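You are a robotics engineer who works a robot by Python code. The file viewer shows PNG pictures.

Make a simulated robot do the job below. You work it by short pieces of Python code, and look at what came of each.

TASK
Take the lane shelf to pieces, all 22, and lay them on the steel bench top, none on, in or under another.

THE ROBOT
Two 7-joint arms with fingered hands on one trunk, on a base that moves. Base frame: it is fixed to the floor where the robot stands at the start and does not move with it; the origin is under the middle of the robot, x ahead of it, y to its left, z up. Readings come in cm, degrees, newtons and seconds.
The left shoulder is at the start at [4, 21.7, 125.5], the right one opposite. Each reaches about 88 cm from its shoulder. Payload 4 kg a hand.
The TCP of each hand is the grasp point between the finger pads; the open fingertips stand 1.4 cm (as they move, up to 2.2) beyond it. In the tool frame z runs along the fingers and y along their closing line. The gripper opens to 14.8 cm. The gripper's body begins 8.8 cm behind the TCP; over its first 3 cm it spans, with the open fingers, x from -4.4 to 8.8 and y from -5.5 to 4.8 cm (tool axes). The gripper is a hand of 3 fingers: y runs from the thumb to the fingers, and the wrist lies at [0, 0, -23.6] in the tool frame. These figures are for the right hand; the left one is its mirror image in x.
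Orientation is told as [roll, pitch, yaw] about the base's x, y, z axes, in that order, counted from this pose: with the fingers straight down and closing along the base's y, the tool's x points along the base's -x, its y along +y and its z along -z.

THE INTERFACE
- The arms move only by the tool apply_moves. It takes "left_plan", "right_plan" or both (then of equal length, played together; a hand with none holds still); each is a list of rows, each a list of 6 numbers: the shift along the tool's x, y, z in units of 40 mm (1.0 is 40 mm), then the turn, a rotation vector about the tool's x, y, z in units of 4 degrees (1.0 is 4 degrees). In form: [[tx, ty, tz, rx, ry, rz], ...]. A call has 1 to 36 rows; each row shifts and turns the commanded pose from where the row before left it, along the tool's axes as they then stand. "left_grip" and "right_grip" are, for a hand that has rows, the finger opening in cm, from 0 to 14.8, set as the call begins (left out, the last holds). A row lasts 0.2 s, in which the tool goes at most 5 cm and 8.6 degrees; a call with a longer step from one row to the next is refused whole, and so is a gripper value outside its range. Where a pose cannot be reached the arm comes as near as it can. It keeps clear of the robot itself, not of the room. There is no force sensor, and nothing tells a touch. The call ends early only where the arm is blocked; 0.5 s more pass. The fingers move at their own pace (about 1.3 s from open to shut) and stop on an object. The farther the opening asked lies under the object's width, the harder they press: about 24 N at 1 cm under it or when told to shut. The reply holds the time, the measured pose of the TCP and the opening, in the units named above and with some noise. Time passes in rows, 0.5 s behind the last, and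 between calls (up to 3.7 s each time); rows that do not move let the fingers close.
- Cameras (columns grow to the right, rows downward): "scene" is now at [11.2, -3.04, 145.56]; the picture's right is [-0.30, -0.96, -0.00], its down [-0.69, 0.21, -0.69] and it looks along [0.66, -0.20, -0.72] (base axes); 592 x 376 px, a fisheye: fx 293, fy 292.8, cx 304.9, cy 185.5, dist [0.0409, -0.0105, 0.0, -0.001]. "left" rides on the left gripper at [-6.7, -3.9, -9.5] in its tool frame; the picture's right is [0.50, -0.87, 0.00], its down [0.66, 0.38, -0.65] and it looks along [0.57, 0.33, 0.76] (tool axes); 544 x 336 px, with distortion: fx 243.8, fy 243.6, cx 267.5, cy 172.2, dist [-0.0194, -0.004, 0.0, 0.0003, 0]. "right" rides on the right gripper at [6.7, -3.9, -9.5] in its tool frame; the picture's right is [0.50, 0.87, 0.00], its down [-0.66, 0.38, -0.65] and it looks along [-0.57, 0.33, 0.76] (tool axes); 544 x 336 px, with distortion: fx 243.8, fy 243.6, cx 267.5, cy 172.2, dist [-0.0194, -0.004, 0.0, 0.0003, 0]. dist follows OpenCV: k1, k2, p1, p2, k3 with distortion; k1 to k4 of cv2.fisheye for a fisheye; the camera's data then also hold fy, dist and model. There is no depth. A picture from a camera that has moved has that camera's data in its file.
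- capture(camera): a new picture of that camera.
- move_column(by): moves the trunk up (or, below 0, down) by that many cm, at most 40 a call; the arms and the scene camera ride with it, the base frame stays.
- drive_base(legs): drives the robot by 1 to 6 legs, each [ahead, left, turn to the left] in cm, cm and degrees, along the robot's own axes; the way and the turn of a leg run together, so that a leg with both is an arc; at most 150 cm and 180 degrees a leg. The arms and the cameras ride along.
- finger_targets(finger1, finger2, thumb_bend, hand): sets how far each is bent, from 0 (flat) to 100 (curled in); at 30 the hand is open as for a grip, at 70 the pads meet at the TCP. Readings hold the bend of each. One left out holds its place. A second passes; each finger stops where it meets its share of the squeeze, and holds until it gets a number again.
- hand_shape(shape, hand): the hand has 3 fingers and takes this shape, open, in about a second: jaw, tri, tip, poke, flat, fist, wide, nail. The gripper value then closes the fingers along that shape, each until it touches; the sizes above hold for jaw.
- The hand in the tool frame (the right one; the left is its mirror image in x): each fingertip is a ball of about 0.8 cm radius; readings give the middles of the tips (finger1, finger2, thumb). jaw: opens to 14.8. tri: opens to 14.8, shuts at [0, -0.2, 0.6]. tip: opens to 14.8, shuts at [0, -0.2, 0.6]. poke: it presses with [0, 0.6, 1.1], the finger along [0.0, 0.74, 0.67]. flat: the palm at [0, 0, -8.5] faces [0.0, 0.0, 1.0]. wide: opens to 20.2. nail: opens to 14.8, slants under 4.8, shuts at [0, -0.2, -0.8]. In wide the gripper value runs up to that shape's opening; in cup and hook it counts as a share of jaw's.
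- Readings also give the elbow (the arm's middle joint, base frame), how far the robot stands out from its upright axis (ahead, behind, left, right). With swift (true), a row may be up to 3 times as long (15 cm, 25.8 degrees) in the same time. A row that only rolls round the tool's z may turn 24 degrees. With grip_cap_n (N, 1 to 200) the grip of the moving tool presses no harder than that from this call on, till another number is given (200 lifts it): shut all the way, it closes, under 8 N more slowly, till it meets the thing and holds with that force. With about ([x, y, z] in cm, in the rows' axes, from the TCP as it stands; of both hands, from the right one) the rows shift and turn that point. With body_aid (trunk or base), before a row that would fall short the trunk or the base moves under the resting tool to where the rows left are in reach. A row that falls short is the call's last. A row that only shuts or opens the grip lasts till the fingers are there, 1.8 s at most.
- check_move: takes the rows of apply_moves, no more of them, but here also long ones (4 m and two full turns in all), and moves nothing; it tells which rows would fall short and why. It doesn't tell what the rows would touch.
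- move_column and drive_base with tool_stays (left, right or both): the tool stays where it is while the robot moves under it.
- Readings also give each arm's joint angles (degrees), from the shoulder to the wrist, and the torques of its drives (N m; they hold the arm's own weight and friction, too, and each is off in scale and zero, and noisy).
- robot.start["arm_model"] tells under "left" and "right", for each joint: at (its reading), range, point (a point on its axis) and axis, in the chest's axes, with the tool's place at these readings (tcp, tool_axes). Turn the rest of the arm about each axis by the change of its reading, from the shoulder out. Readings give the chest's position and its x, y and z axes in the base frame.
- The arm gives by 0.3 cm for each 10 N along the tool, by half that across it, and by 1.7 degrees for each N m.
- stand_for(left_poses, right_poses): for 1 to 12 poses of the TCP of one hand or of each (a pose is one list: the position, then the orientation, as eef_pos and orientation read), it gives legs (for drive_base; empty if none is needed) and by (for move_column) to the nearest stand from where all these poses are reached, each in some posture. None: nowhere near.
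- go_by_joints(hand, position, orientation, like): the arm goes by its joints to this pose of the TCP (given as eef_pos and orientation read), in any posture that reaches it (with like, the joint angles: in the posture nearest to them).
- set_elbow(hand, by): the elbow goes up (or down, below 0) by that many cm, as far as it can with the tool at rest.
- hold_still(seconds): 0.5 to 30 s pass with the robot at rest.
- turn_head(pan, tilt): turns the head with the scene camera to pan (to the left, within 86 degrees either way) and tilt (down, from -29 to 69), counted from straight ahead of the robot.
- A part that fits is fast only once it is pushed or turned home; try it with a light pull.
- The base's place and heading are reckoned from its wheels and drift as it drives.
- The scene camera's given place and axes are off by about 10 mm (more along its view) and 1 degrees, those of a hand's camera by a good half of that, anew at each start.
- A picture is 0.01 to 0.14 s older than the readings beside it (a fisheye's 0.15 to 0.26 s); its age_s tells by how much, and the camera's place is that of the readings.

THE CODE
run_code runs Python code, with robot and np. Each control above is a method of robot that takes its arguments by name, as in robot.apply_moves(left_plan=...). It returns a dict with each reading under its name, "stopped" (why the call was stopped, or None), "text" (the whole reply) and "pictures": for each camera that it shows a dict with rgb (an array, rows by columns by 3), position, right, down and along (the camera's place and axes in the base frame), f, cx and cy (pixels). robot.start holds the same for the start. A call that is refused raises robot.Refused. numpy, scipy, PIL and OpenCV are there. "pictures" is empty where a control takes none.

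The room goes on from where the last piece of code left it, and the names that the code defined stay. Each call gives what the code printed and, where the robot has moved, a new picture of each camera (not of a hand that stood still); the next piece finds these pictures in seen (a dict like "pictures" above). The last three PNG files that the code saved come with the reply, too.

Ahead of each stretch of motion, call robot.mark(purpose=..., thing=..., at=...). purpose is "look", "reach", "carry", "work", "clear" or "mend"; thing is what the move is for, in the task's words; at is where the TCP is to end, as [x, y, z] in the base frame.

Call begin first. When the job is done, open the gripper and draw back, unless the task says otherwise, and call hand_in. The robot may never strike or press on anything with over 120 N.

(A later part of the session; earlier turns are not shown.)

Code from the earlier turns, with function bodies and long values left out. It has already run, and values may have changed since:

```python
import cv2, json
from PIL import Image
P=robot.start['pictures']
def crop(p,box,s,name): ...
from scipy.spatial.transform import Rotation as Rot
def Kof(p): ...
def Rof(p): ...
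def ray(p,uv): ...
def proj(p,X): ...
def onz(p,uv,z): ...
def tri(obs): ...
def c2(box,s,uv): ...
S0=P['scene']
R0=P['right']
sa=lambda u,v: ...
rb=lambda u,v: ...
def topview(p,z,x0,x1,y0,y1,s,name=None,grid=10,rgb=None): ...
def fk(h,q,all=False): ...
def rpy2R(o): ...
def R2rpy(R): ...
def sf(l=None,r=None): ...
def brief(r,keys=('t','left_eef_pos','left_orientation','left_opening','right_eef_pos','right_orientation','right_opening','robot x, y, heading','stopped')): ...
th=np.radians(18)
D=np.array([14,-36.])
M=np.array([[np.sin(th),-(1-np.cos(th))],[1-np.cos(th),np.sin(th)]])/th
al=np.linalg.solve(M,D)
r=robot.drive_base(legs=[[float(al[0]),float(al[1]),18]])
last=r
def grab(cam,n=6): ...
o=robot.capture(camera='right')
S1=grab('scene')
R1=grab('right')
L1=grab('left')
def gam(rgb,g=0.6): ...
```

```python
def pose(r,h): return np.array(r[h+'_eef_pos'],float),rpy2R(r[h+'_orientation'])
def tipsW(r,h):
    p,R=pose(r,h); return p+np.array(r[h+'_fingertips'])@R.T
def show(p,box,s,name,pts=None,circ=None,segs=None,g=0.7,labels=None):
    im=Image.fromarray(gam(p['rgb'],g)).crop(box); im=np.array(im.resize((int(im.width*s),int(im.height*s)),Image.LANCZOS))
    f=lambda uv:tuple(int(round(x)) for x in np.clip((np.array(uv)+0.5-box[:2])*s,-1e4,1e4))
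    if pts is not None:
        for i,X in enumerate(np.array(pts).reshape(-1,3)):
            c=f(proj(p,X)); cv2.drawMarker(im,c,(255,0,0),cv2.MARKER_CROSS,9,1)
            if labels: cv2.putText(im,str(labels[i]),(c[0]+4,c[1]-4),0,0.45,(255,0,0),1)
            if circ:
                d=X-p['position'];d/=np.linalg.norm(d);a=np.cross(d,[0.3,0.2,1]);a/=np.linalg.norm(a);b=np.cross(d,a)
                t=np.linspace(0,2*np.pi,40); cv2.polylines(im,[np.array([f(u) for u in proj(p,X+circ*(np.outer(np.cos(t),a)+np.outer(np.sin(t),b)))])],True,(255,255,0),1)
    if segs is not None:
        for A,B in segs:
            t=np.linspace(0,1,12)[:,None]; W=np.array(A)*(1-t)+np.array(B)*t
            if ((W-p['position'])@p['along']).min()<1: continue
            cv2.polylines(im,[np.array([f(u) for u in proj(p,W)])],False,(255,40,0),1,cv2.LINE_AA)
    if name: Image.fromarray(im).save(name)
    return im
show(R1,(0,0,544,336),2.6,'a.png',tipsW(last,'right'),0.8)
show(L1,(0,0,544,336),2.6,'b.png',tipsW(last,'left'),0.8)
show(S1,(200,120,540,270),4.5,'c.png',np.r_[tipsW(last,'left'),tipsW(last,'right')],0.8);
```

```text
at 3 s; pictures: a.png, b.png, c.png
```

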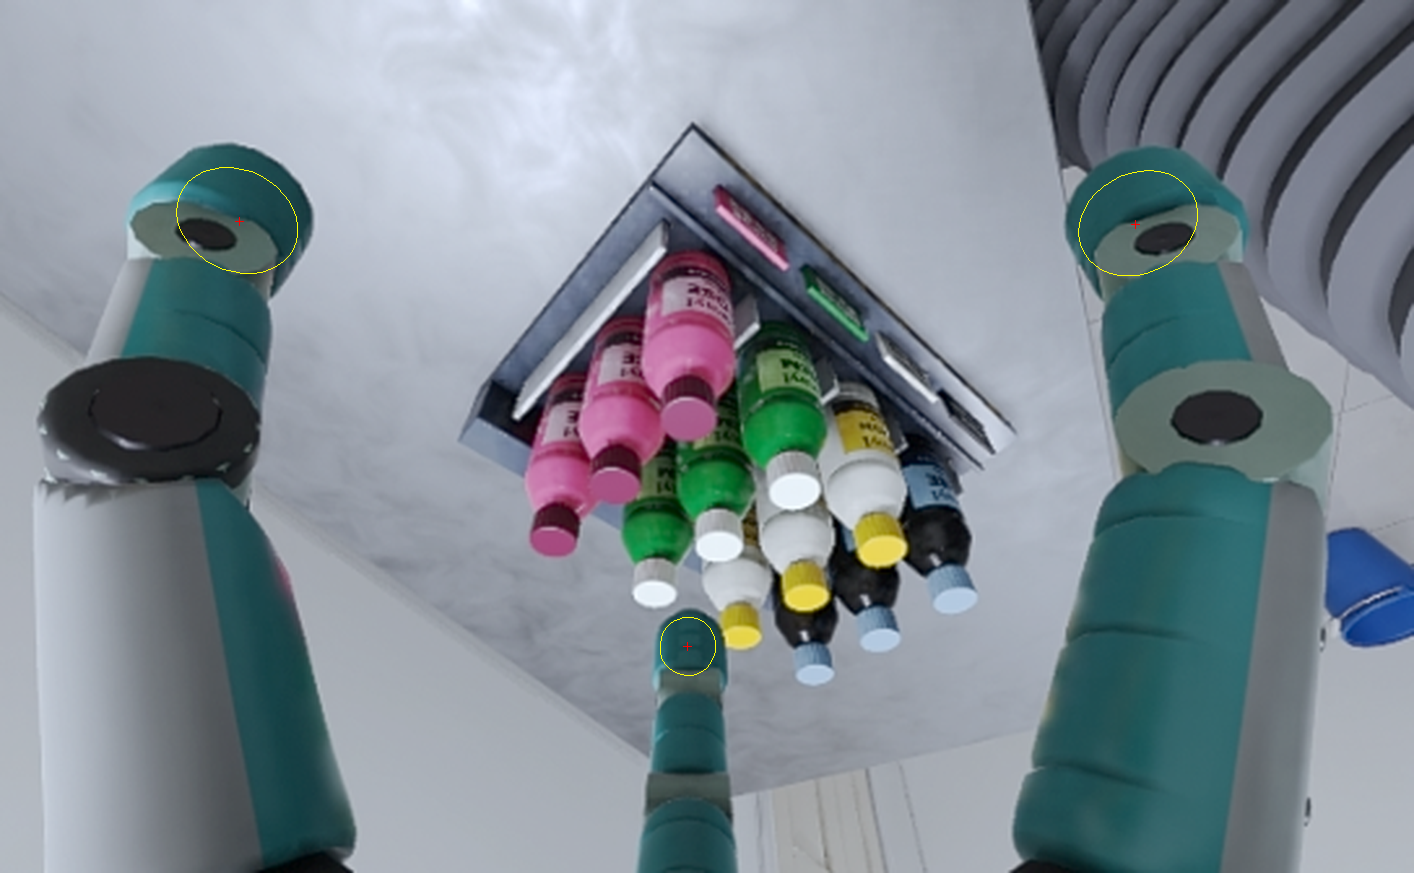

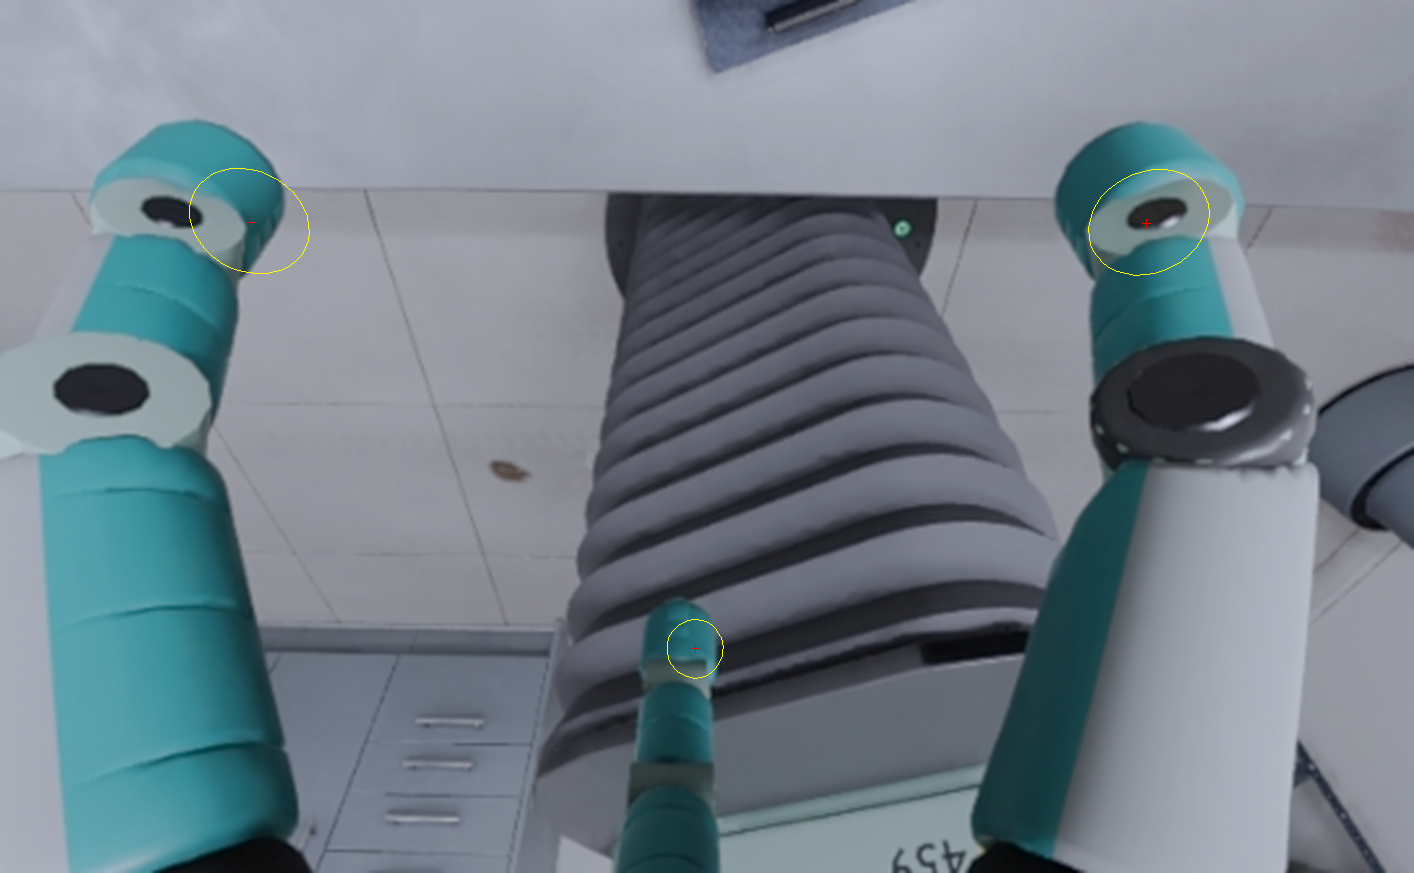

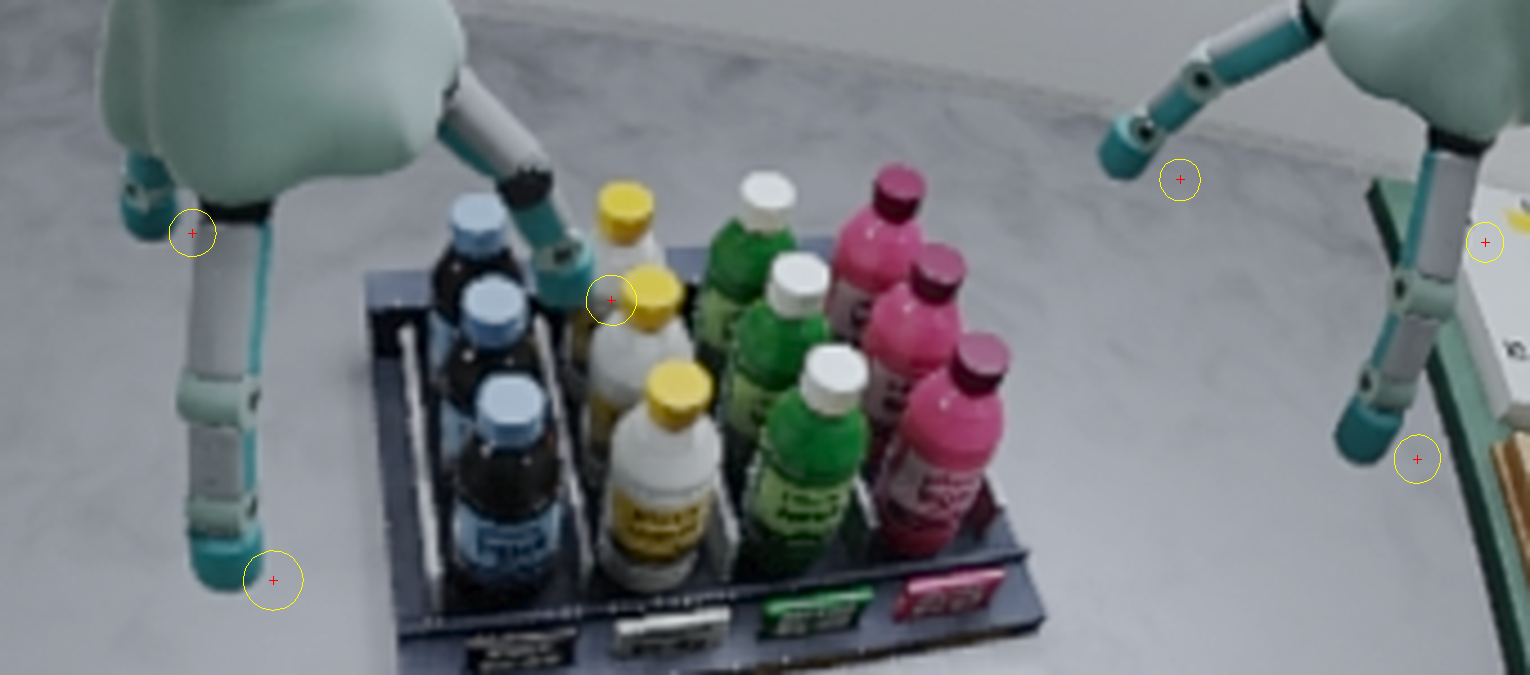

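```python
from scipy.optimize import least_squares
S0['cam']='scene';R0['cam']='right';L0=P['left'];L0['cam']='left'
for p in (S0,R0,L0): p['stand']=0
for p in (S1,R1,L1): p['stand']=1
CAL={c:np.zeros(6) for c in ('scene','right','left')}; ODO={0:np.zeros(3),1:np.zeros(3)}; CUR=1
def orth(M):
    U,_,Vt=np.linalg.svd(M); return U@Vt
def cor(p,cal=None,odo=None):
    cal=CAL if cal is None else cal; odo=ODO if odo is None else odo
    c=cal[p['cam']]; Rc=orth(Rof(p)).T
    pos=p['position']+Rc@c[3:]; Rc=Rc@Rot.from_rotvec(np.radians(c[:3])).as_matrix()
    o=odo.get(p.get('stand',CUR),np.zeros(3)); Rz=Rot.from_euler('z',o[2],degrees=True).as_matrix(); C=np.array([14,-35,0.])
    pos=Rz@(pos-C)+C+[o[0],o[1],0]; Rc=Rz@Rc
    q=dict(p); q.update(position=pos,right=Rc[:,0],down=Rc[:,1],along=Rc[:,2]); return q
OBS=[]  # (pic,name,uv,sigma)
FIX=[]  # (pic,X,uv,sigma)
def add(p,box,s,d,sig=0.5):
    for k,uv in d.items(): OBS.append((p,k,np.array(c2(box,s,uv)),sig))
add(S0,(290,80),6,dict(b1=(470,345),b2=(394,273),b3=(325,204),y1=(608,304),y2=(528,236),y3=(456,173),g1=(729,271),g2=(649,204),g3=(576,146),r1=(838,241),r2=(760,180),r3=(685,123),FLt=(398,735),FLb=(399,755),FRt=(931,512)))
add(R0,(80,110),5,dict(b1=(648,682),b2=(611,760),b3=(580,828),y1=(432,637),y2=(413,720),y3=(395,794),g1=(202,585),FLt=(888,322),FLb=(889,294)),0.7)
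add(S1,(270,145),7,dict(b1=(306,443),b2=(280,288),b3=(255,160),y1=(567,420),y2=(524,272),y3=(484,138),g1=(811,397),g2=(755,251),g3=(705,122),r1=(1039,375),r2=(972,236),r3=(912,111),FLt=(137,926),FLb=(139,946),FRt=(1137,786),FRb=(1126,806),railR=(1110,683),railL=(131,800)))
add(R1,(170,40),5,dict(r1=(475,604),r2=(331,734),r3=(214,841),g1=(678,743),g2=(533,848),g3=(409,941),y1=(847,860),y2=(700,950),y3=(578,1026),b1=(987,957),b2=(843,1031),b3=(717,1097),FRt=(484,50),FRb=(484,36),FLt=(1105,635),railR=(404,157),railL=(1043,703)))
add(L1,(250,0),8,dict(FLt=(203,226)))
def addfix(p,W,uvs,sig):
    pr=proj(p,W)
    for uv in uvs:
        i=np.argmin(np.linalg.norm(pr-uv,axis=1)); FIX.append((p,W[i],np.array(uv),sig))
def tipsnom(p,h):  # fingertips from the camera's own nominal mount
    Rc=orth(Rof(p)).T; sx=1 if h=='right' else -1
    Rt=orth(np.array([[0.5,0.866*sx,0],[-0.655*sx,0.378,-0.654],[-0.566*sx,0.327,0.756]])).T
    Rw=Rc@Rt.T; tcp=p['position']-Rw@np.array([6.7*sx,-3.9,-9.5]); return tcp,Rw
W=np.r_[tipsW(last,'left'),tipsW(last,'right')]
addfix(S1,W,[c2((200,120),4.5,u) for u in [(226,560),(148,210),(565,278),(1125,152),(1366,433)]],1.2)
TJ=np.array([[7.12,4.12,0.58],[-7.12,4.12,0.58],[0,-8.23,0.58]])
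t,Rw=tipsnom(R1,'right'); Wr=t+TJ@Rw.T; print(t,last['right_eef_pos'],proj(R1,Wr)*2.6)
t,Rw=tipsnom(L1,'left'); Wl=t+TJ@Rw.T; print(t,last['left_eef_pos'],proj(L1,Wl)*2.6)
print([robot.capture(camera='right')['pictures']['right']['position'] for i in range(3)])
```

```text
[ 56.11 -66.5  116.05] [56.36, -66.52, 116.17] [[1142.29  208.46]
 [ 696.72  639.85]
 [ 252.27  208.08]]
[ 52.38 -30.21 115.76] [52.25, -30.22, 115.92] [[ 694.31  639.84]
 [ 249.4   208.66]
 [1139.32  207.84]]
[array([ 51.08, -72.42, 125.54]), array([ 51.08, -72.42, 125.54]), array([ 51.08, -72.42, 125.54])]
at 3 s; pictures: none, as the robot has not moved
```

```python
FIXH=[]
for uv in [(244,206),(1132,210),(690,645)]:
    u=np.array(c2((0,0),2.6,uv)); i=np.argmin(np.linalg.norm(proj(R1,Wr)-u,axis=1)); FIXH.append((R1,Wr[i],u,2.0))
for uv in [(214,184),(1122,186),(680,637)]:
    u=np.array(c2((0,0),2.6,uv)); i=np.argmin(np.linalg.norm(proj(L1,Wl)-u,axis=1)); FIXH.append((L1,Wl[i],u,2.0))
CAPS=[a+b for a in 'rgyb' for b in '123']
PTS={}
def nud(q,n):
    q=dict(q); Rn=Rot.from_rotvec(np.radians(n[:3])).as_matrix()
    for k in ('right','down','along'): q[k]=Rn@q[k]
    q['position']=q['position']+n[3:]; return q
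EXTRA=[]
def BA(verbose=True):
    global CAL,ODO,PTS
    pics=[];
    for o in OBS+FIX:
        if not any(o[0] is p for p in pics): pics.append(o[0])
    names=sorted({o[1] for o in OBS}); names=[n for n in names if sum(o[1]==n for o in OBS)>=2]
    for n in names:
        if n not in PTS: PTS[n]=tri([(cor(o[0]),o[2]) for o in OBS if o[1]==n])[0]
    cams=list(CAL); st=[s for s in ODO if s!=1]
    x0=np.concatenate([CAL[c] for c in cams]+[ODO[s] for s in st]+[np.zeros(6*len(pics))]+[PTS[n] for n in names])
    byp=[[o for o in OBS if o[0] is p and o[1] in names] for p in pics]; byf=[[o for o in FIX if o[0] is p] for p in pics]
    def un(x):
        cal={c:x[6*i:6*i+6] for i,c in enumerate(cams)};k=18
        odo={s:x[k+3*i:k+3*i+3] for i,s in enumerate(st)};odo[1]=np.zeros(3);k+=3*len(st)
        nu=x[k:k+6*len(pics)].reshape(-1,6);k+=6*len(pics)
        return cal,odo,nu,{n:x[k+3*i:k+3*i+3] for i,n in enumerate(names)}
    def f(x,dbg=False):
        cal,odo,nu,pts=un(x);res=[]
        for p,n,ob,fx in zip(pics,nu,byp,byf):
            q=nud(cor(p,cal,odo),n)
            if ob:
                e=(proj(q,[pts[o[1]] for o in ob])-np.array([o[2] for o in ob])); res.append((e/np.array([o[3] for o in ob])[:,None]).ravel())
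                if dbg: print(p['cam'],p.get('stand'),'rms %.2f'%np.sqrt((e**2).mean()),[(o[1],x_.round(1).tolist()) for o,x_ in zip(ob,e) if abs(x_).max()>2.5*o[3]])
            if fx:
                q=nud(cor(p,cal,{}),n)
                e=(proj(q,[o[1] for o in fx])-np.array([o[2] for o in fx])); res.append((e/np.array([o[3] for o in fx])[:,None]).ravel())
                if dbg: print('  fix',e.round(1).tolist())
            res.append(n/[.1,.1,.1,.1,.1,.1])
        for p,X,uv,s in FIXH:
            e=proj(cor(p,cal,{}),X)-uv; res.append(e/s)
            if dbg: print('  tip',p['cam'],e.round(1))
        for c in cams: res.append(cal[c]/(np.array([.7,.7,.7,.7,.7,1.]) if c=='scene' else np.array([.4,.4,.4,.35,.35,.5])))
        for s in st: res.append(odo[s]/[1,1,1.])
        zs=np.array([pts[c][2] for c in CAPS if c in pts]); res.append((zs-zs.mean())/0.03)
        for g in EXTRA: res.append(np.atleast_1d(g(pts)))
        return np.concatenate(res)
    s=least_squares(f,x0,loss='soft_l1',f_scale=2.)
    CAL,ODO,nu,pts=un(s.x); PTS.update(pts)
    if verbose:
        f(s.x,True); print(CAL,ODO)
    cov=np.linalg.inv(s.jac.T@s.jac); sd=un(np.sqrt(np.diag(cov)))
    return sd
sd=BA()
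for n in PTS: print(n,PTS[n],sd[3][n])
print(sd[0])
```

```text
scene 0 rms 0.18 []
right 0 rms 0.26 []
scene 1 rms 0.22 []
  fix [[0.2, -1.8], [0.7, 0.7], [-0.8, -0.3], [1.1, 0.9], [-0.6, -0.2]]
right 1 rms 0.18 []
left 1 rms 0.09 []
  tip right [-0.7  1.3]
  tip right [ 0.6 -1.1]
  tip right [ 1.  -1.7]
  tip left [-0.2  1.1]
  tip left [0.2 0.1]
  tip left [-0.2 -0.9]
{'scene': array([-0.84,  0.85,  0.33,  0.9 ,  0.11, -0.73]), 'right': array([-0.05, -0.25,  0.05,  0.24,  0.01,  0.02]), 'left': array([0.17, 0.34, 0.06, 0.35, 0.31, 0.23])} {0: array([ 0.1 , -0.1 ,  0.33]), 1: array([0., 0., 0.])}
FLb [ 52.66 -31.98  86.15] [0.22 0.15 0.34]
FLt [ 52.81 -31.87  87.46] [0.14 0.14 0.26]
FRb [ 57.19 -65.23  86.74] [0.16 0.14 0.33]
FRt [ 57.2 -65.2  88.1] [0.15 0.13 0.28]
b1 [ 60.53 -36.71 102.02] [0.14 0.12 0.17]
b2 [ 66.31 -35.95 102.01] [0.16 0.13 0.17]
b3 [ 72.06 -35.16 102.01] [0.18 0.14 0.17]
g1 [ 62.45 -51.27 102.02] [0.13 0.1  0.17]
g2 [ 68.23 -50.5  102.01] [0.15 0.12 0.17]
g3 [ 74.03 -49.7  102.02] [0.18 0.13 0.17]
r1 [ 63.38 -58.51 102.02] [0.13 0.1  0.17]
r2 [ 69.21 -57.75 102.01] [0.16 0.12 0.17]
r3 [ 74.96 -56.96 102.01] [0.18 0.13 0.17]
railL [ 56.23 -31.68  89.1 ] [0.17 0.18 0.31]
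railR [ 60.78 -64.71  88.93] [0.17 0.13 0.32]
y1 [ 61.49 -44.03 102.03] [0.13 0.1  0.17]
y2 [ 67.28 -43.22 102.02] [0.15 0.12 0.17]
y3 [ 73.02 -42.39 102.02] [0.18 0.13 0.17]
{'scene': array([0.24, 0.31, 0.2 , 0.28, 0.23, 0.25]), 'right': array([0.2 , 0.22, 0.2 , 0.09, 0.08, 0.08]), 'left': array([0.3 , 0.35, 0.28, 0.11, 0.09, 0.08])}
at 3 s; pictures: none, as the robot has not moved
```

```python
S1c=cor(S1);R1c=cor(R1)
topview(S1c,86.4,25,125,-115,35,8,'a.png',rgb=gam(S1['rgb'],0.8))
topview(cor(S0),86.4,25,125,-115,35,8,'b.png',rgb=gam(S0['rgb'],0.8))
for p,uv in [(S0,(142,242)),(S0,(185,106)),(S0,(460,96)),(S0,(541,204)),(S0,(300,233)),(S1,(89,247)),(S1,(190,111))]: print(uv,onz(cor(p),uv,86.4))
print(tri([(cor(S0),(142,242)),(cor(S1),(89,247))]),tri([(cor(S0),(185,106)),(cor(S1),(190,111))]))
```

```text
(142, 242) [56.92 25.01 86.4 ]
(185, 106) [120.9   12.29  86.4 ]
(460, 96) [  96.24 -107.65   86.4 ]
(541, 204) [ 32.32 -92.35  86.4 ]
(300, 233) [ 48.61 -15.19  86.4 ]
(89, 247) [56.64 23.62 86.4 ]
(190, 111) [120.61  11.73  86.4 ]
(array([57.85, 25.61, 84.72]), [0.32, 0.32]) (array([122.04,  12.44,  85.65]), [0.12, 0.12])
at 3 s; pictures: a.png, b.png
```

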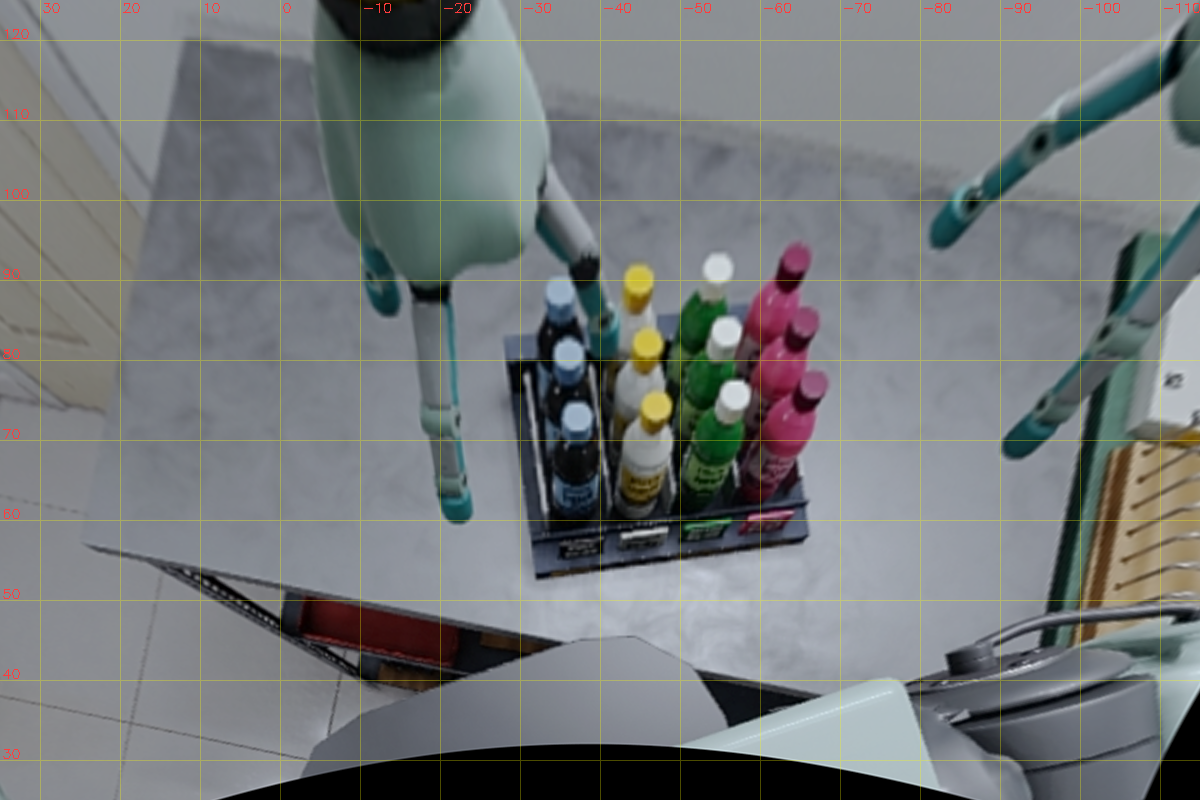

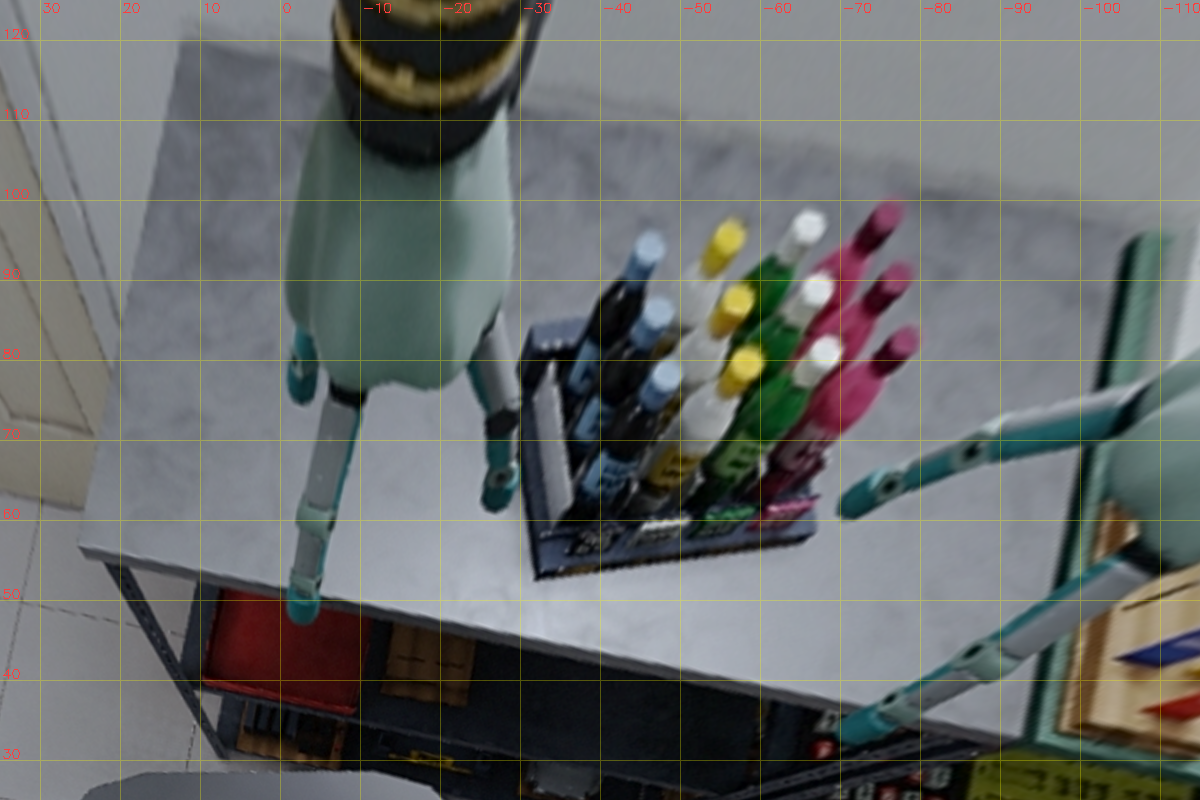

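```python
from scipy.spatial.transform import Slerp
def Y(yaw,roll=0,pitch=0): return rpy2R([roll,pitch,yaw])
CMD={}
def initcmd(h,r,pic=None):
    p,R=pose(r,h); CMD[h]=[p,R]
for h,pic in (('right',R1),('left',L1)):
    initcmd(h,last); t,Rw=tipsnom(pic,h); CMD[h][0]=(CMD[h][0]+t)/2
def plan(h,wps,acc=1.3,wmax=8.2,start=None):
    """wps: (pos,R,blend radius,speed cm/row of the stretch that ends here)"""
    p0,R0_=CMD[h] if start is None else start
    Ps=[np.array(p0,float)]+[np.array(w[0],float) for w in wps]; Rs=[R0_]+[w[1] for w in wps]
    bl=[0]+[w[2] for w in wps]; bl[-1]=0; vs=[w[3] for w in wps]
    L=np.array([max(np.linalg.norm(Ps[i+1]-Ps[i]),1e-3) for i in range(len(wps))]); S=np.r_[0,np.cumsum(L)]
    s=np.unique(np.concatenate([np.linspace(S[i],S[i+1],200) for i in range(len(L))]).round(9)); s=np.clip(s,0,S[-1])
    pos=np.array([np.interp(s,S,np.array(Ps)[:,k]) for k in range(3)]).T
    for i in range(1,len(L)):
        a=min(bl[i],L[i-1]*(0.5 if bl[i-1]>0 else 0.95)); b=min(bl[i],L[i]*(0.5 if bl[i+1]>0 else 0.95))
        if a<=0: continue
        A=Ps[i]+(Ps[i-1]-Ps[i])*a/L[i-1];B=Ps[i]+(Ps[i+1]-Ps[i])*b/L[i]
        m=(s>=S[i]-a)&(s<=S[i]+b); u=np.interp(s[m],[S[i]-a,S[i],S[i]+b],[0,.5,1])[:,None]; pos[m]=(1-u)**2*A+2*u*(1-u)*Ps[i]+u*u*B
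    sl=Slerp(S,Rot.from_matrix(Rs)); rs=sl(s)
    dp=np.linalg.norm(np.diff(pos,axis=0),axis=1); da=np.degrees((rs[:-1].inv()*rs[1:]).magnitude())
    d=np.maximum(np.maximum(dp,da*4.7/wmax),1e-9)
    seg=np.clip(np.searchsorted(S,(s[:-1]+s[1:])/2)-1,0,len(L)-1)
    vl=np.minimum(4.7,np.array(vs)[seg]*d/np.maximum(dp,1e-9))
    v=np.r_[0.25,np.minimum(vl[:-1],vl[1:]),0.15]
    for i in range(len(d)): v[i+1]=min(v[i+1],np.sqrt(v[i]**2+2*acc*d[i]))
    for i in range(len(d))[::-1]: v[i]=min(v[i],np.sqrt(v[i+1]**2+2*acc*d[i]))
    T=np.r_[0,np.cumsum(d/((v[:-1]+v[1:])/2))]; n=int(np.ceil(T[-1]))
    sk=np.interp(np.linspace(0,T[-1],n+1)[1:],T,s)
    return [(np.array([np.interp(x,s,pos[:,k]) for k in range(3)]),sl(min(x,S[-1])).as_matrix()) for x in sk]
def torows(st,poses):
    p,R=st; rows=[]
    for q,Q in poses:
        rows.append([float(x) for x in np.r_[R.T@(q-p)/4,np.degrees(Rot.from_matrix(R.T@Q).as_rotvec())/4]]); p,R=q,Q
    return rows
LOG=[]
def run(h,poses,grip=None,pre=0,quiet=False,upd=0.3,**kw):
    global last
    poses=[tuple(CMD[h])]*pre+list(poses); assert len(poses)<=36,len(poses)
    a={h+'_plan':torows(CMD[h],poses)}
    if grip is not None: a[h+'_grip']=grip
    r=robot.apply_moves(**a,**kw); last=r
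    CMD[h]=[poses[-1][0].copy(),poses[-1][1].copy()]
    p,R=pose(r,h); e=p-CMD[h][0]; er=np.degrees(Rot.from_matrix(R@CMD[h][1].T).as_rotvec())
    LOG.append((h,r))
    if not quiet or r['stopped']: print('t',r['t'],'n',len(poses),h,p,r[h+'_orientation'],'open',r[h+'_opening'],'err',e,er,'q',r[h+'_joint angles'],'STOP' if r['stopped'] else '',r['stopped'] or '')
    if r['stopped']: print(r['text']); raise RuntimeError('stopped')
    if upd: CMD[h]=[CMD[h][0]+upd*e,Rot.from_rotvec(np.radians(er)*upd).as_matrix()@CMD[h][1]]
    return r
def check(h,poses,st=None):
    o=robot.check_move(**{h+'_plan':torows(CMD[h] if st is None else st,poses)}); print(len(poses),o['text'][:600]); return o
def mark(pu,th,at): robot.mark(purpose=pu,thing=th,at=[round(float(x),1) for x in at])
tgt=np.r_[PTS['r1'][:2],107.5]
ps=plan('right',[(np.r_[PTS['r1'][:2],110],Y(37.6),3,4.5),(tgt,Y(37.6),0,3)])
check('right',ps)
mark('reach','pink bottle (front)',[*tgt[:2],102.2])
r=run('right',ps,grip=5.5); print(r['right_fingertips'],r['right_bend'],r['pictures'].keys())
R2=grab('right');R2['stand']=1;S2=grab('scene');S2['stand']=1
show(cor(R2),(0,0,544,336),2.6,'a.png',[PTS[k] for k in PTS],labels=list(PTS));
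```

```text
7 every row is in reach
right fingertips at the last pose, as now bent (base frame): [[55.1, -59.5, 107.1], [66.3, -50.8, 107.1], [68.2, -64.9, 107.2]]
t 6.0 n 7 right [ 63.27 -58.5  107.72] [-0.1, 0.0, 37.6] open 5.58 err [-0.11  0.01  0.22] [-0.08 -0.06 -0.  ] q [-34.1, 117.8, 29.3, 119.7, -98.8, 85.7, 88.8]  
[[3.06, 1.88, 0.56], [-3.0, 1.82, 0.64], [-0.04, -3.54, 0.6]] [55.0, 55.0, 55.0] dict_keys([])
at 6 s; pictures: scene, right, a.png
```

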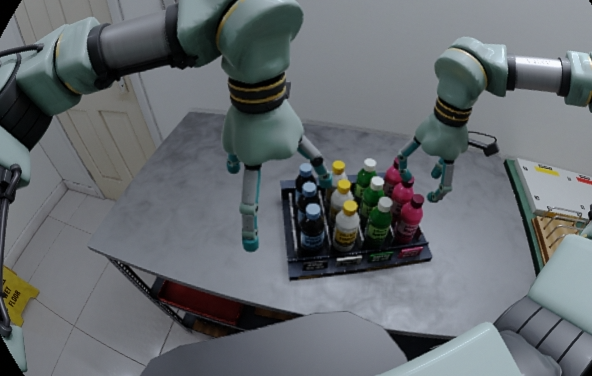

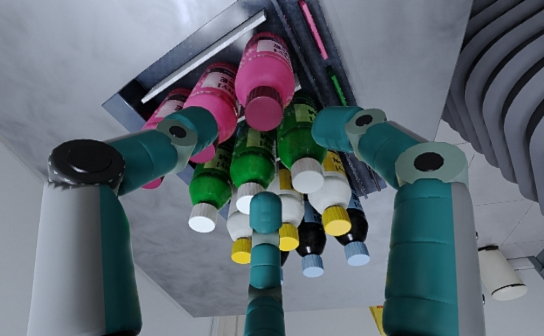

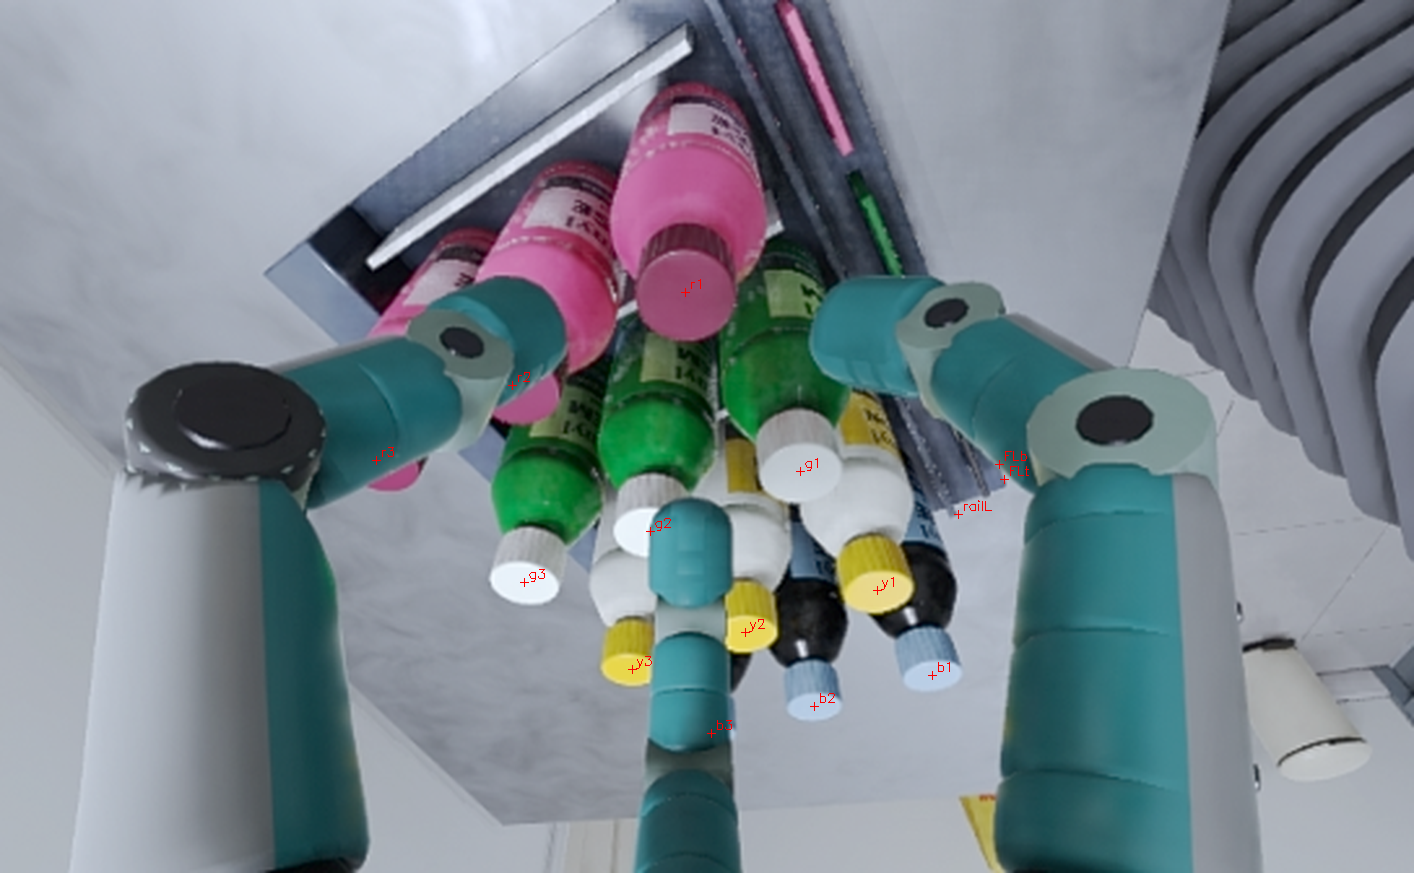

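```python
show(R2,(90,0,370,130),5.2,'a.png',g=0.6)
show(R1,(170,40,330,180),8,'b.png',g=0.6)
show(S2,(270,160,445,290),7,'c.png',g=0.55);
```

```text
at 6 s; pictures: a.png, b.png, c.png
```

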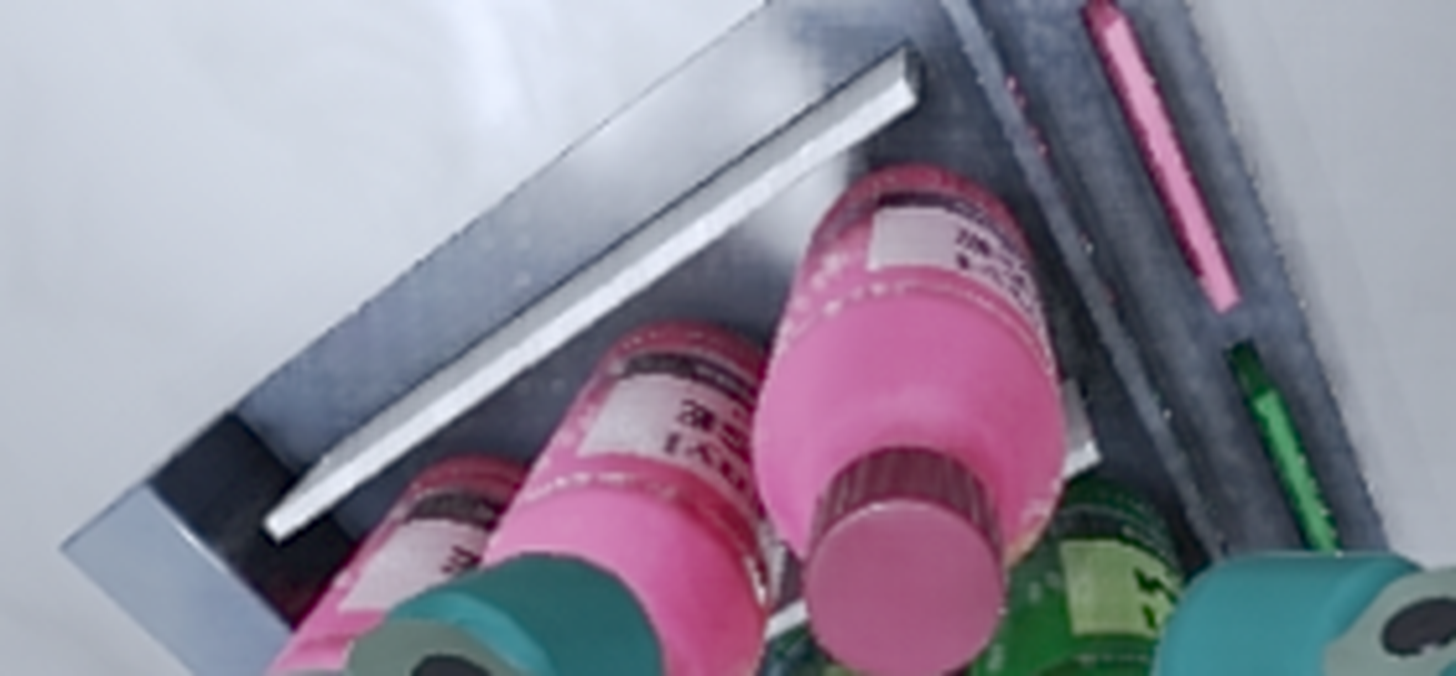

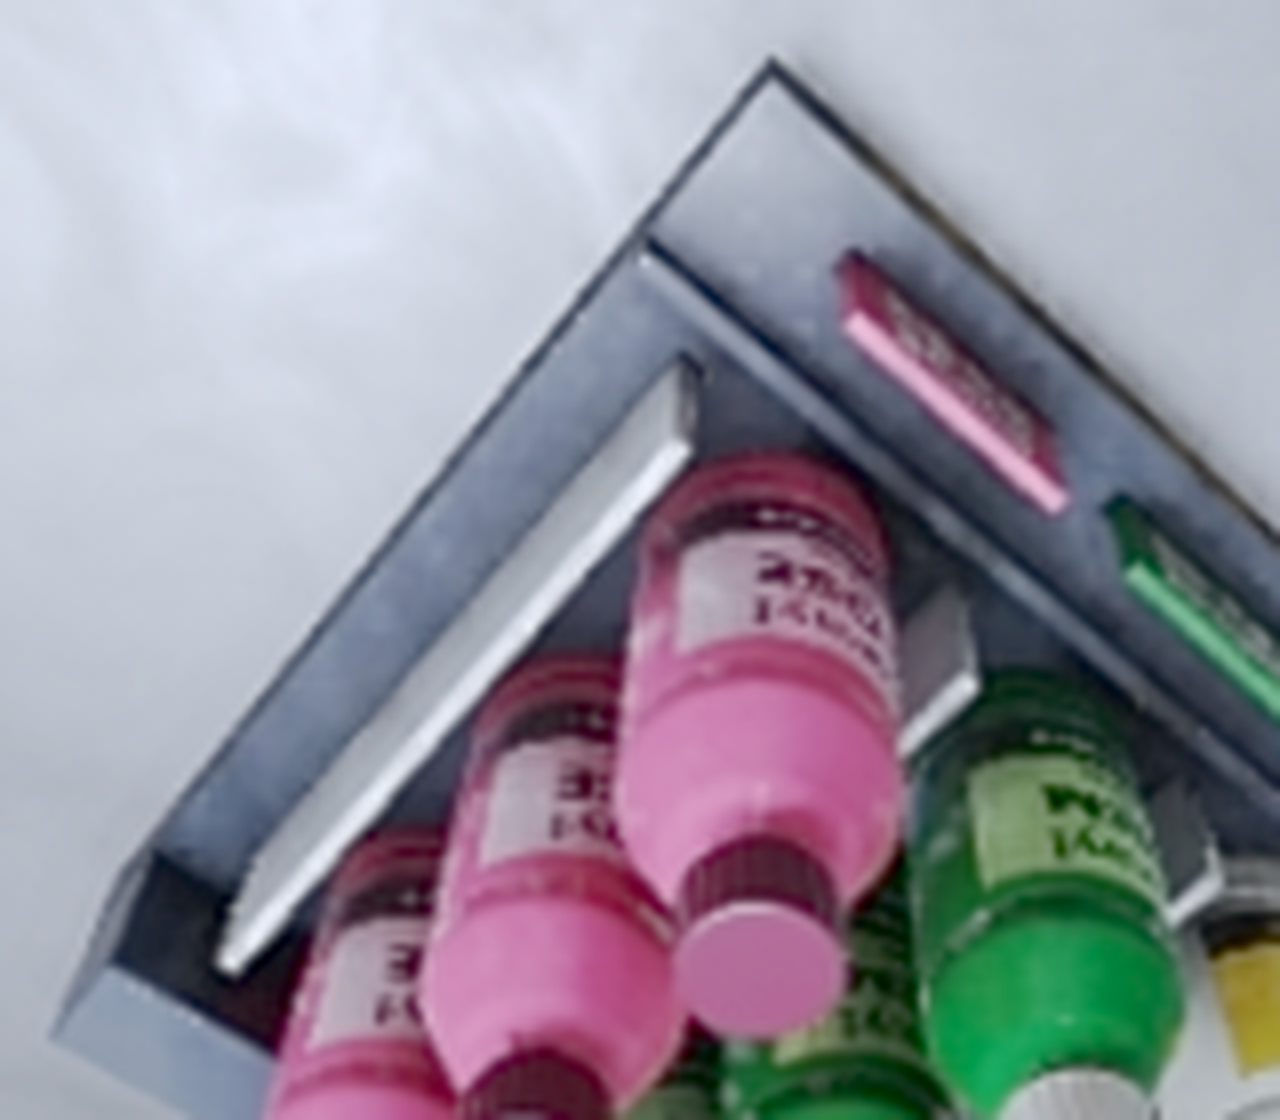

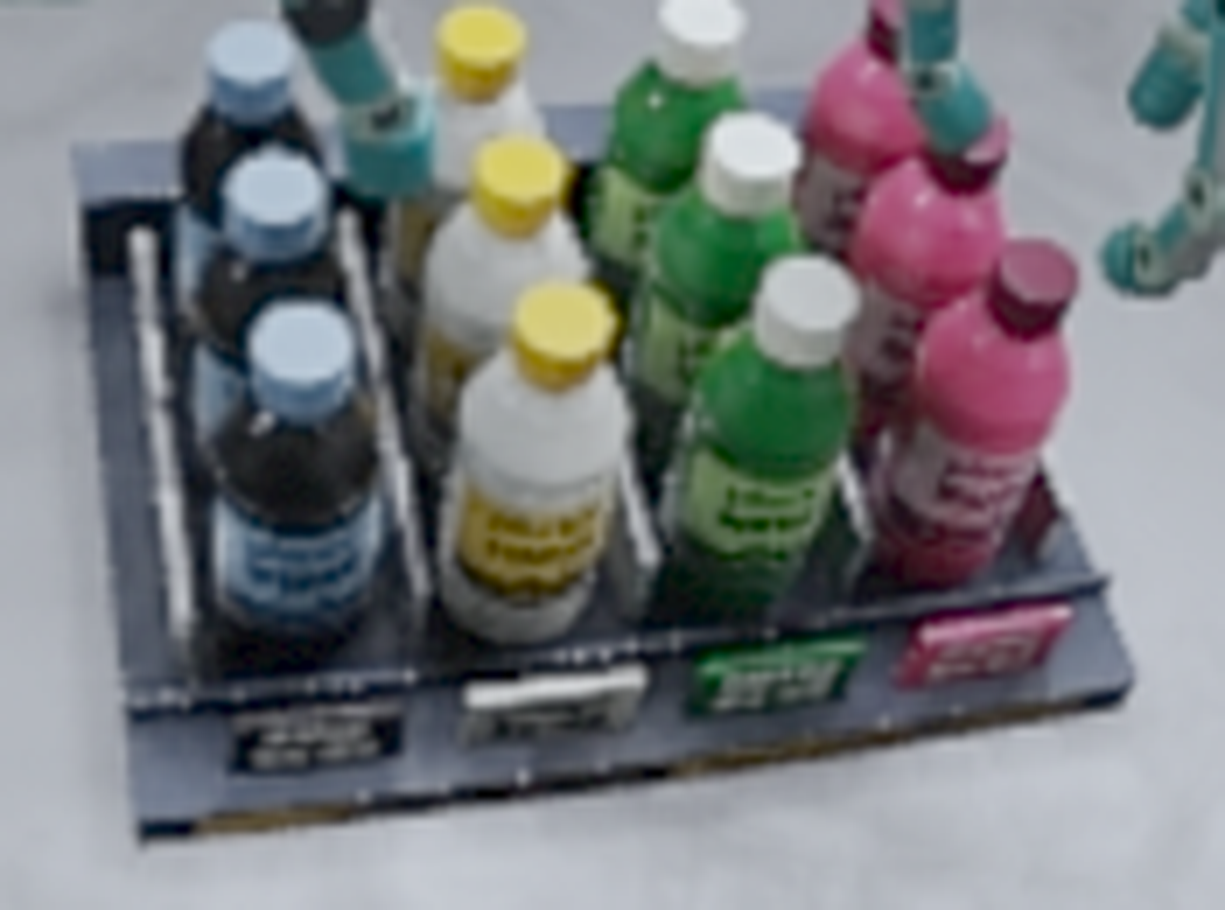

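```python
add(R2,(0,0),2.6,dict(g1=(799,469),g3=(524,582),y1=(876,588),b1=(930,674),b2=(814,705)),0.6)
add(R2,(90,0),5.2,dict(r1=(902,589),D5f=(909,93),D5b=(273,531),D5f0=(913,50),wallRB=(61,546),wallRF=(148,485),wall0=(235,410),T4l=(1229,303),T4r=(1111,24),T3r=(1265,398),D4f=(1093,452)),0.5)
add(R1,(170,40),8,dict(D5f=(683,447),D5b=(228,968),D5f0=(689,362),wallRB=(50,1038),wallRF=(108,962),wall0=(155,850),T4l=(1060,502),T4r=(850,318),T3r=(1135,570),D4f=(972,683),D3f=(1215,883)),0.5)
add(S2,(270,160),7,dict(T4l=(918,632),T4r=(1072,614),T3r=(866,645),D3f=(650,562),D4f=(861,520),b1=(302,340),y1=(564,317),g1=(808,293),r1=(1037,271),b3=(252,58),y3=(481,35),g2=(751,146)),0.6)
sd=BA()
HD=np.radians(7.6); ea=np.array([np.cos(HD),np.sin(HD),0]); eb=np.array([-np.sin(HD),np.cos(HD),0]); ez=np.array([0,0,1.])
O=np.mean([PTS[c] for c in CAPS],0)*[1,1,0]
sh=lambda X:np.array([(X-O)@ea,(X-O)@eb,X[2]])
for n in PTS: print(n,PTS[n],sh(PTS[n]),sd[3][n])
```

```text
scene 0 rms 0.18 []
right 0 rms 0.27 []
scene 1 rms 0.20 []
  fix [[0.3, -1.9], [0.9, 0.6], [-0.8, -0.5], [1.3, 0.7], [-0.4, -0.4]]
right 1 rms 0.19 []
left 1 rms 0.06 []
right 1 rms 0.16 []
scene 1 rms 0.49 [('D4f', [0.9, 1.6])]
  tip right [-0.2  1.3]
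  tip right [ 0.3 -1.1]
  tip right [ 1.1 -1.6]
  tip left [-0.1  1. ]
  tip left [0.3 0.1]
  tip left [-0.2 -0.9]
{'scene': array([-0.92,  0.78,  0.38,  1.02,  0.06, -0.76]), 'right': array([ 0.09, -0.22,  0.07,  0.22,  0.04,  0.  ]), 'left': array([0.15, 0.28, 0.03, 0.37, 0.31, 0.23])} {0: array([ 0.1 , -0.06,  0.37]), 1: array([0., 0., 0.])}
FLb [ 52.64 -31.92  86.04] [-13.03  16.75  86.04] [0.21 0.15 0.33]
FLt [ 52.78 -31.81  87.37] [-12.87  16.84  87.37] [0.13 0.13 0.22]
FRb [ 57.17 -65.2   86.62] [-12.94 -16.84  86.62] [0.14 0.12 0.3 ]
FRt [ 57.19 -65.17  87.97] [-12.91 -16.8   87.97] [0.13 0.12 0.26]
b1 [ 60.56 -36.66 101.92] [ -5.8   11.   101.92] [0.11 0.11 0.14]
b2 [ 66.32 -35.9  101.91] [  0.01  11.   101.91] [0.13 0.12 0.14]
b3 [ 72.04 -35.11 101.9 ] [  5.78  11.02 101.9 ] [0.16 0.13 0.14]
g1 [ 62.47 -51.25 101.91] [ -5.84  -3.7  101.91] [0.1  0.09 0.14]
g2 [ 68.26 -50.44 101.91] [  0.01  -3.67 101.91] [0.12 0.11 0.14]
g3 [ 74.09 -49.65 101.91] [  5.89  -3.66 101.91] [0.14 0.12 0.14]
r1 [ 63.42 -58.47 101.91] [ -5.85 -10.99 101.91] [0.1  0.08 0.14]
r2 [ 69.23 -57.71 101.91] [  0.   -11.   101.91] [0.13 0.11 0.14]
r3 [ 74.98 -56.92 101.91] [  5.81 -10.98 101.91] [0.16 0.12 0.14]
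railL [ 56.22 -31.62  88.99] [-9.44 16.58 88.99] [0.16 0.17 0.27]
railR [ 60.77 -64.68  88.81] [ -9.3  -16.79  88.81] [0.15 0.12 0.3 ]
y1 [ 61.5  -44.   101.92] [ -5.84   3.61 101.92] [0.1  0.09 0.14]
y2 [ 67.3  -43.18 101.91] [  0.02   3.65 101.91] [0.13 0.11 0.14]
y3 [ 73.04 -42.34 101.92] [  5.81   3.72 101.92] [0.15 0.12 0.14]
D3f [ 59.95 -47.88  91.75] [-7.89 -0.03 91.75] [0.14 0.14 0.25]
D4f [ 60.88 -55.16  91.92] [-7.94 -7.38 91.92] [0.11 0.13 0.28]
D5b [ 77.54 -60.27  91.78] [  7.9  -14.65  91.78] [0.56 0.22 0.76]
D5f [ 61.82 -62.39  91.9 ] [ -7.96 -14.66  91.9 ] [0.12 0.11 0.35]
D5f0 [ 61.7  -62.58  88.44] [ -8.1  -14.83  88.44] [0.13 0.12 0.4 ]
T3r [ 57.27 -54.59  91.05] [-11.43  -6.33  91.05] [0.11 0.12 0.24]
T4l [ 57.53 -56.63  90.98] [-11.45  -8.38  90.98] [0.11 0.11 0.24]
T4r [ 58.26 -61.9   90.99] [-11.42 -13.7   90.99] [0.11 0.1  0.25]
wall0 [ 79.04 -62.19  87.83] [  9.13 -16.75  87.83] [0.54 0.18 0.77]
wallRB [ 81.23 -61.98  92.76] [ 11.33 -16.83  92.76] [0.63 0.19 0.71]
wallRF [ 79.19 -62.15  91.92] [  9.29 -16.73  91.92] [0.55 0.18 0.7 ]
at 6 s; pictures: none, as the robot has not moved
```

```python
ZG=101.55; YB=37.6
g=np.r_[PTS['r1'][:2],ZG]
run('right',plan('right',[(g,Y(YB),0,2.5)]))
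r=run('right',[],grip=0,pre=1,grip_cap_n=15,upd=0); print(r['right_fingertips'],r['right_joint torques'])
```

```text
t 7.4 n 5 right [ 63.33 -58.31 101.71] [-0.1, 0.1, 37.6] open 5.58 err [-0.09  0.16  0.16] [-0.14  0.02  0.  ] q [-43.7, 117.0, 29.6, 120.7, -103.7, 77.7, 95.1]  
t 9.6 n 1 right [ 63.32 -58.38 101.69] [-0.1, 0.0, 37.6] open 2.45 err [-0.07  0.04  0.09] [-0.04 -0.07  0.  ] q [-43.7, 116.9, 29.6, 120.7, -103.8, 77.6, 95.2]  
[[1.63, 0.89, 0.57], [-1.58, 0.98, 0.51], [-0.04, -1.87, 0.5]] [12.48, 9.65, 5.06, -0.15, 0.07, 0.12, 0.08]
at 10 s; pictures: scene, right
```

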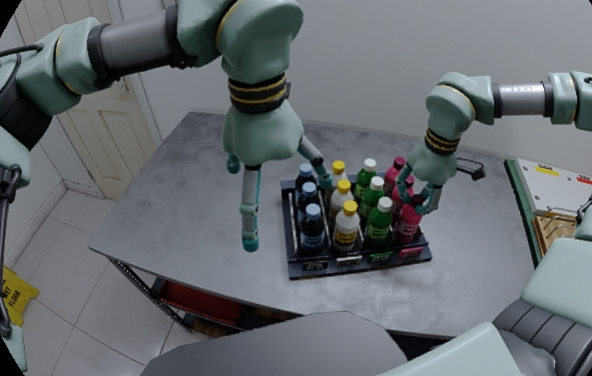

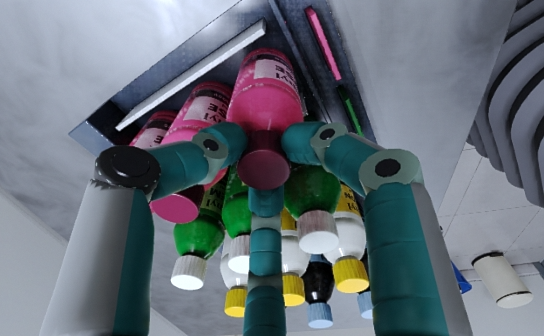

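```python
R3=grab('right');R3['stand']=1
show(cor(R3),(150,20,400,260),5,'a.png',np.r_[tipsW(last,'right'),[PTS['r1']]],0.8,g=0.55)
S3=grab('scene'); show(cor(S3),(370,130,470,250),8,'b.png',g=0.55);
```

```text
at 10 s; pictures: a.png, b.png
```

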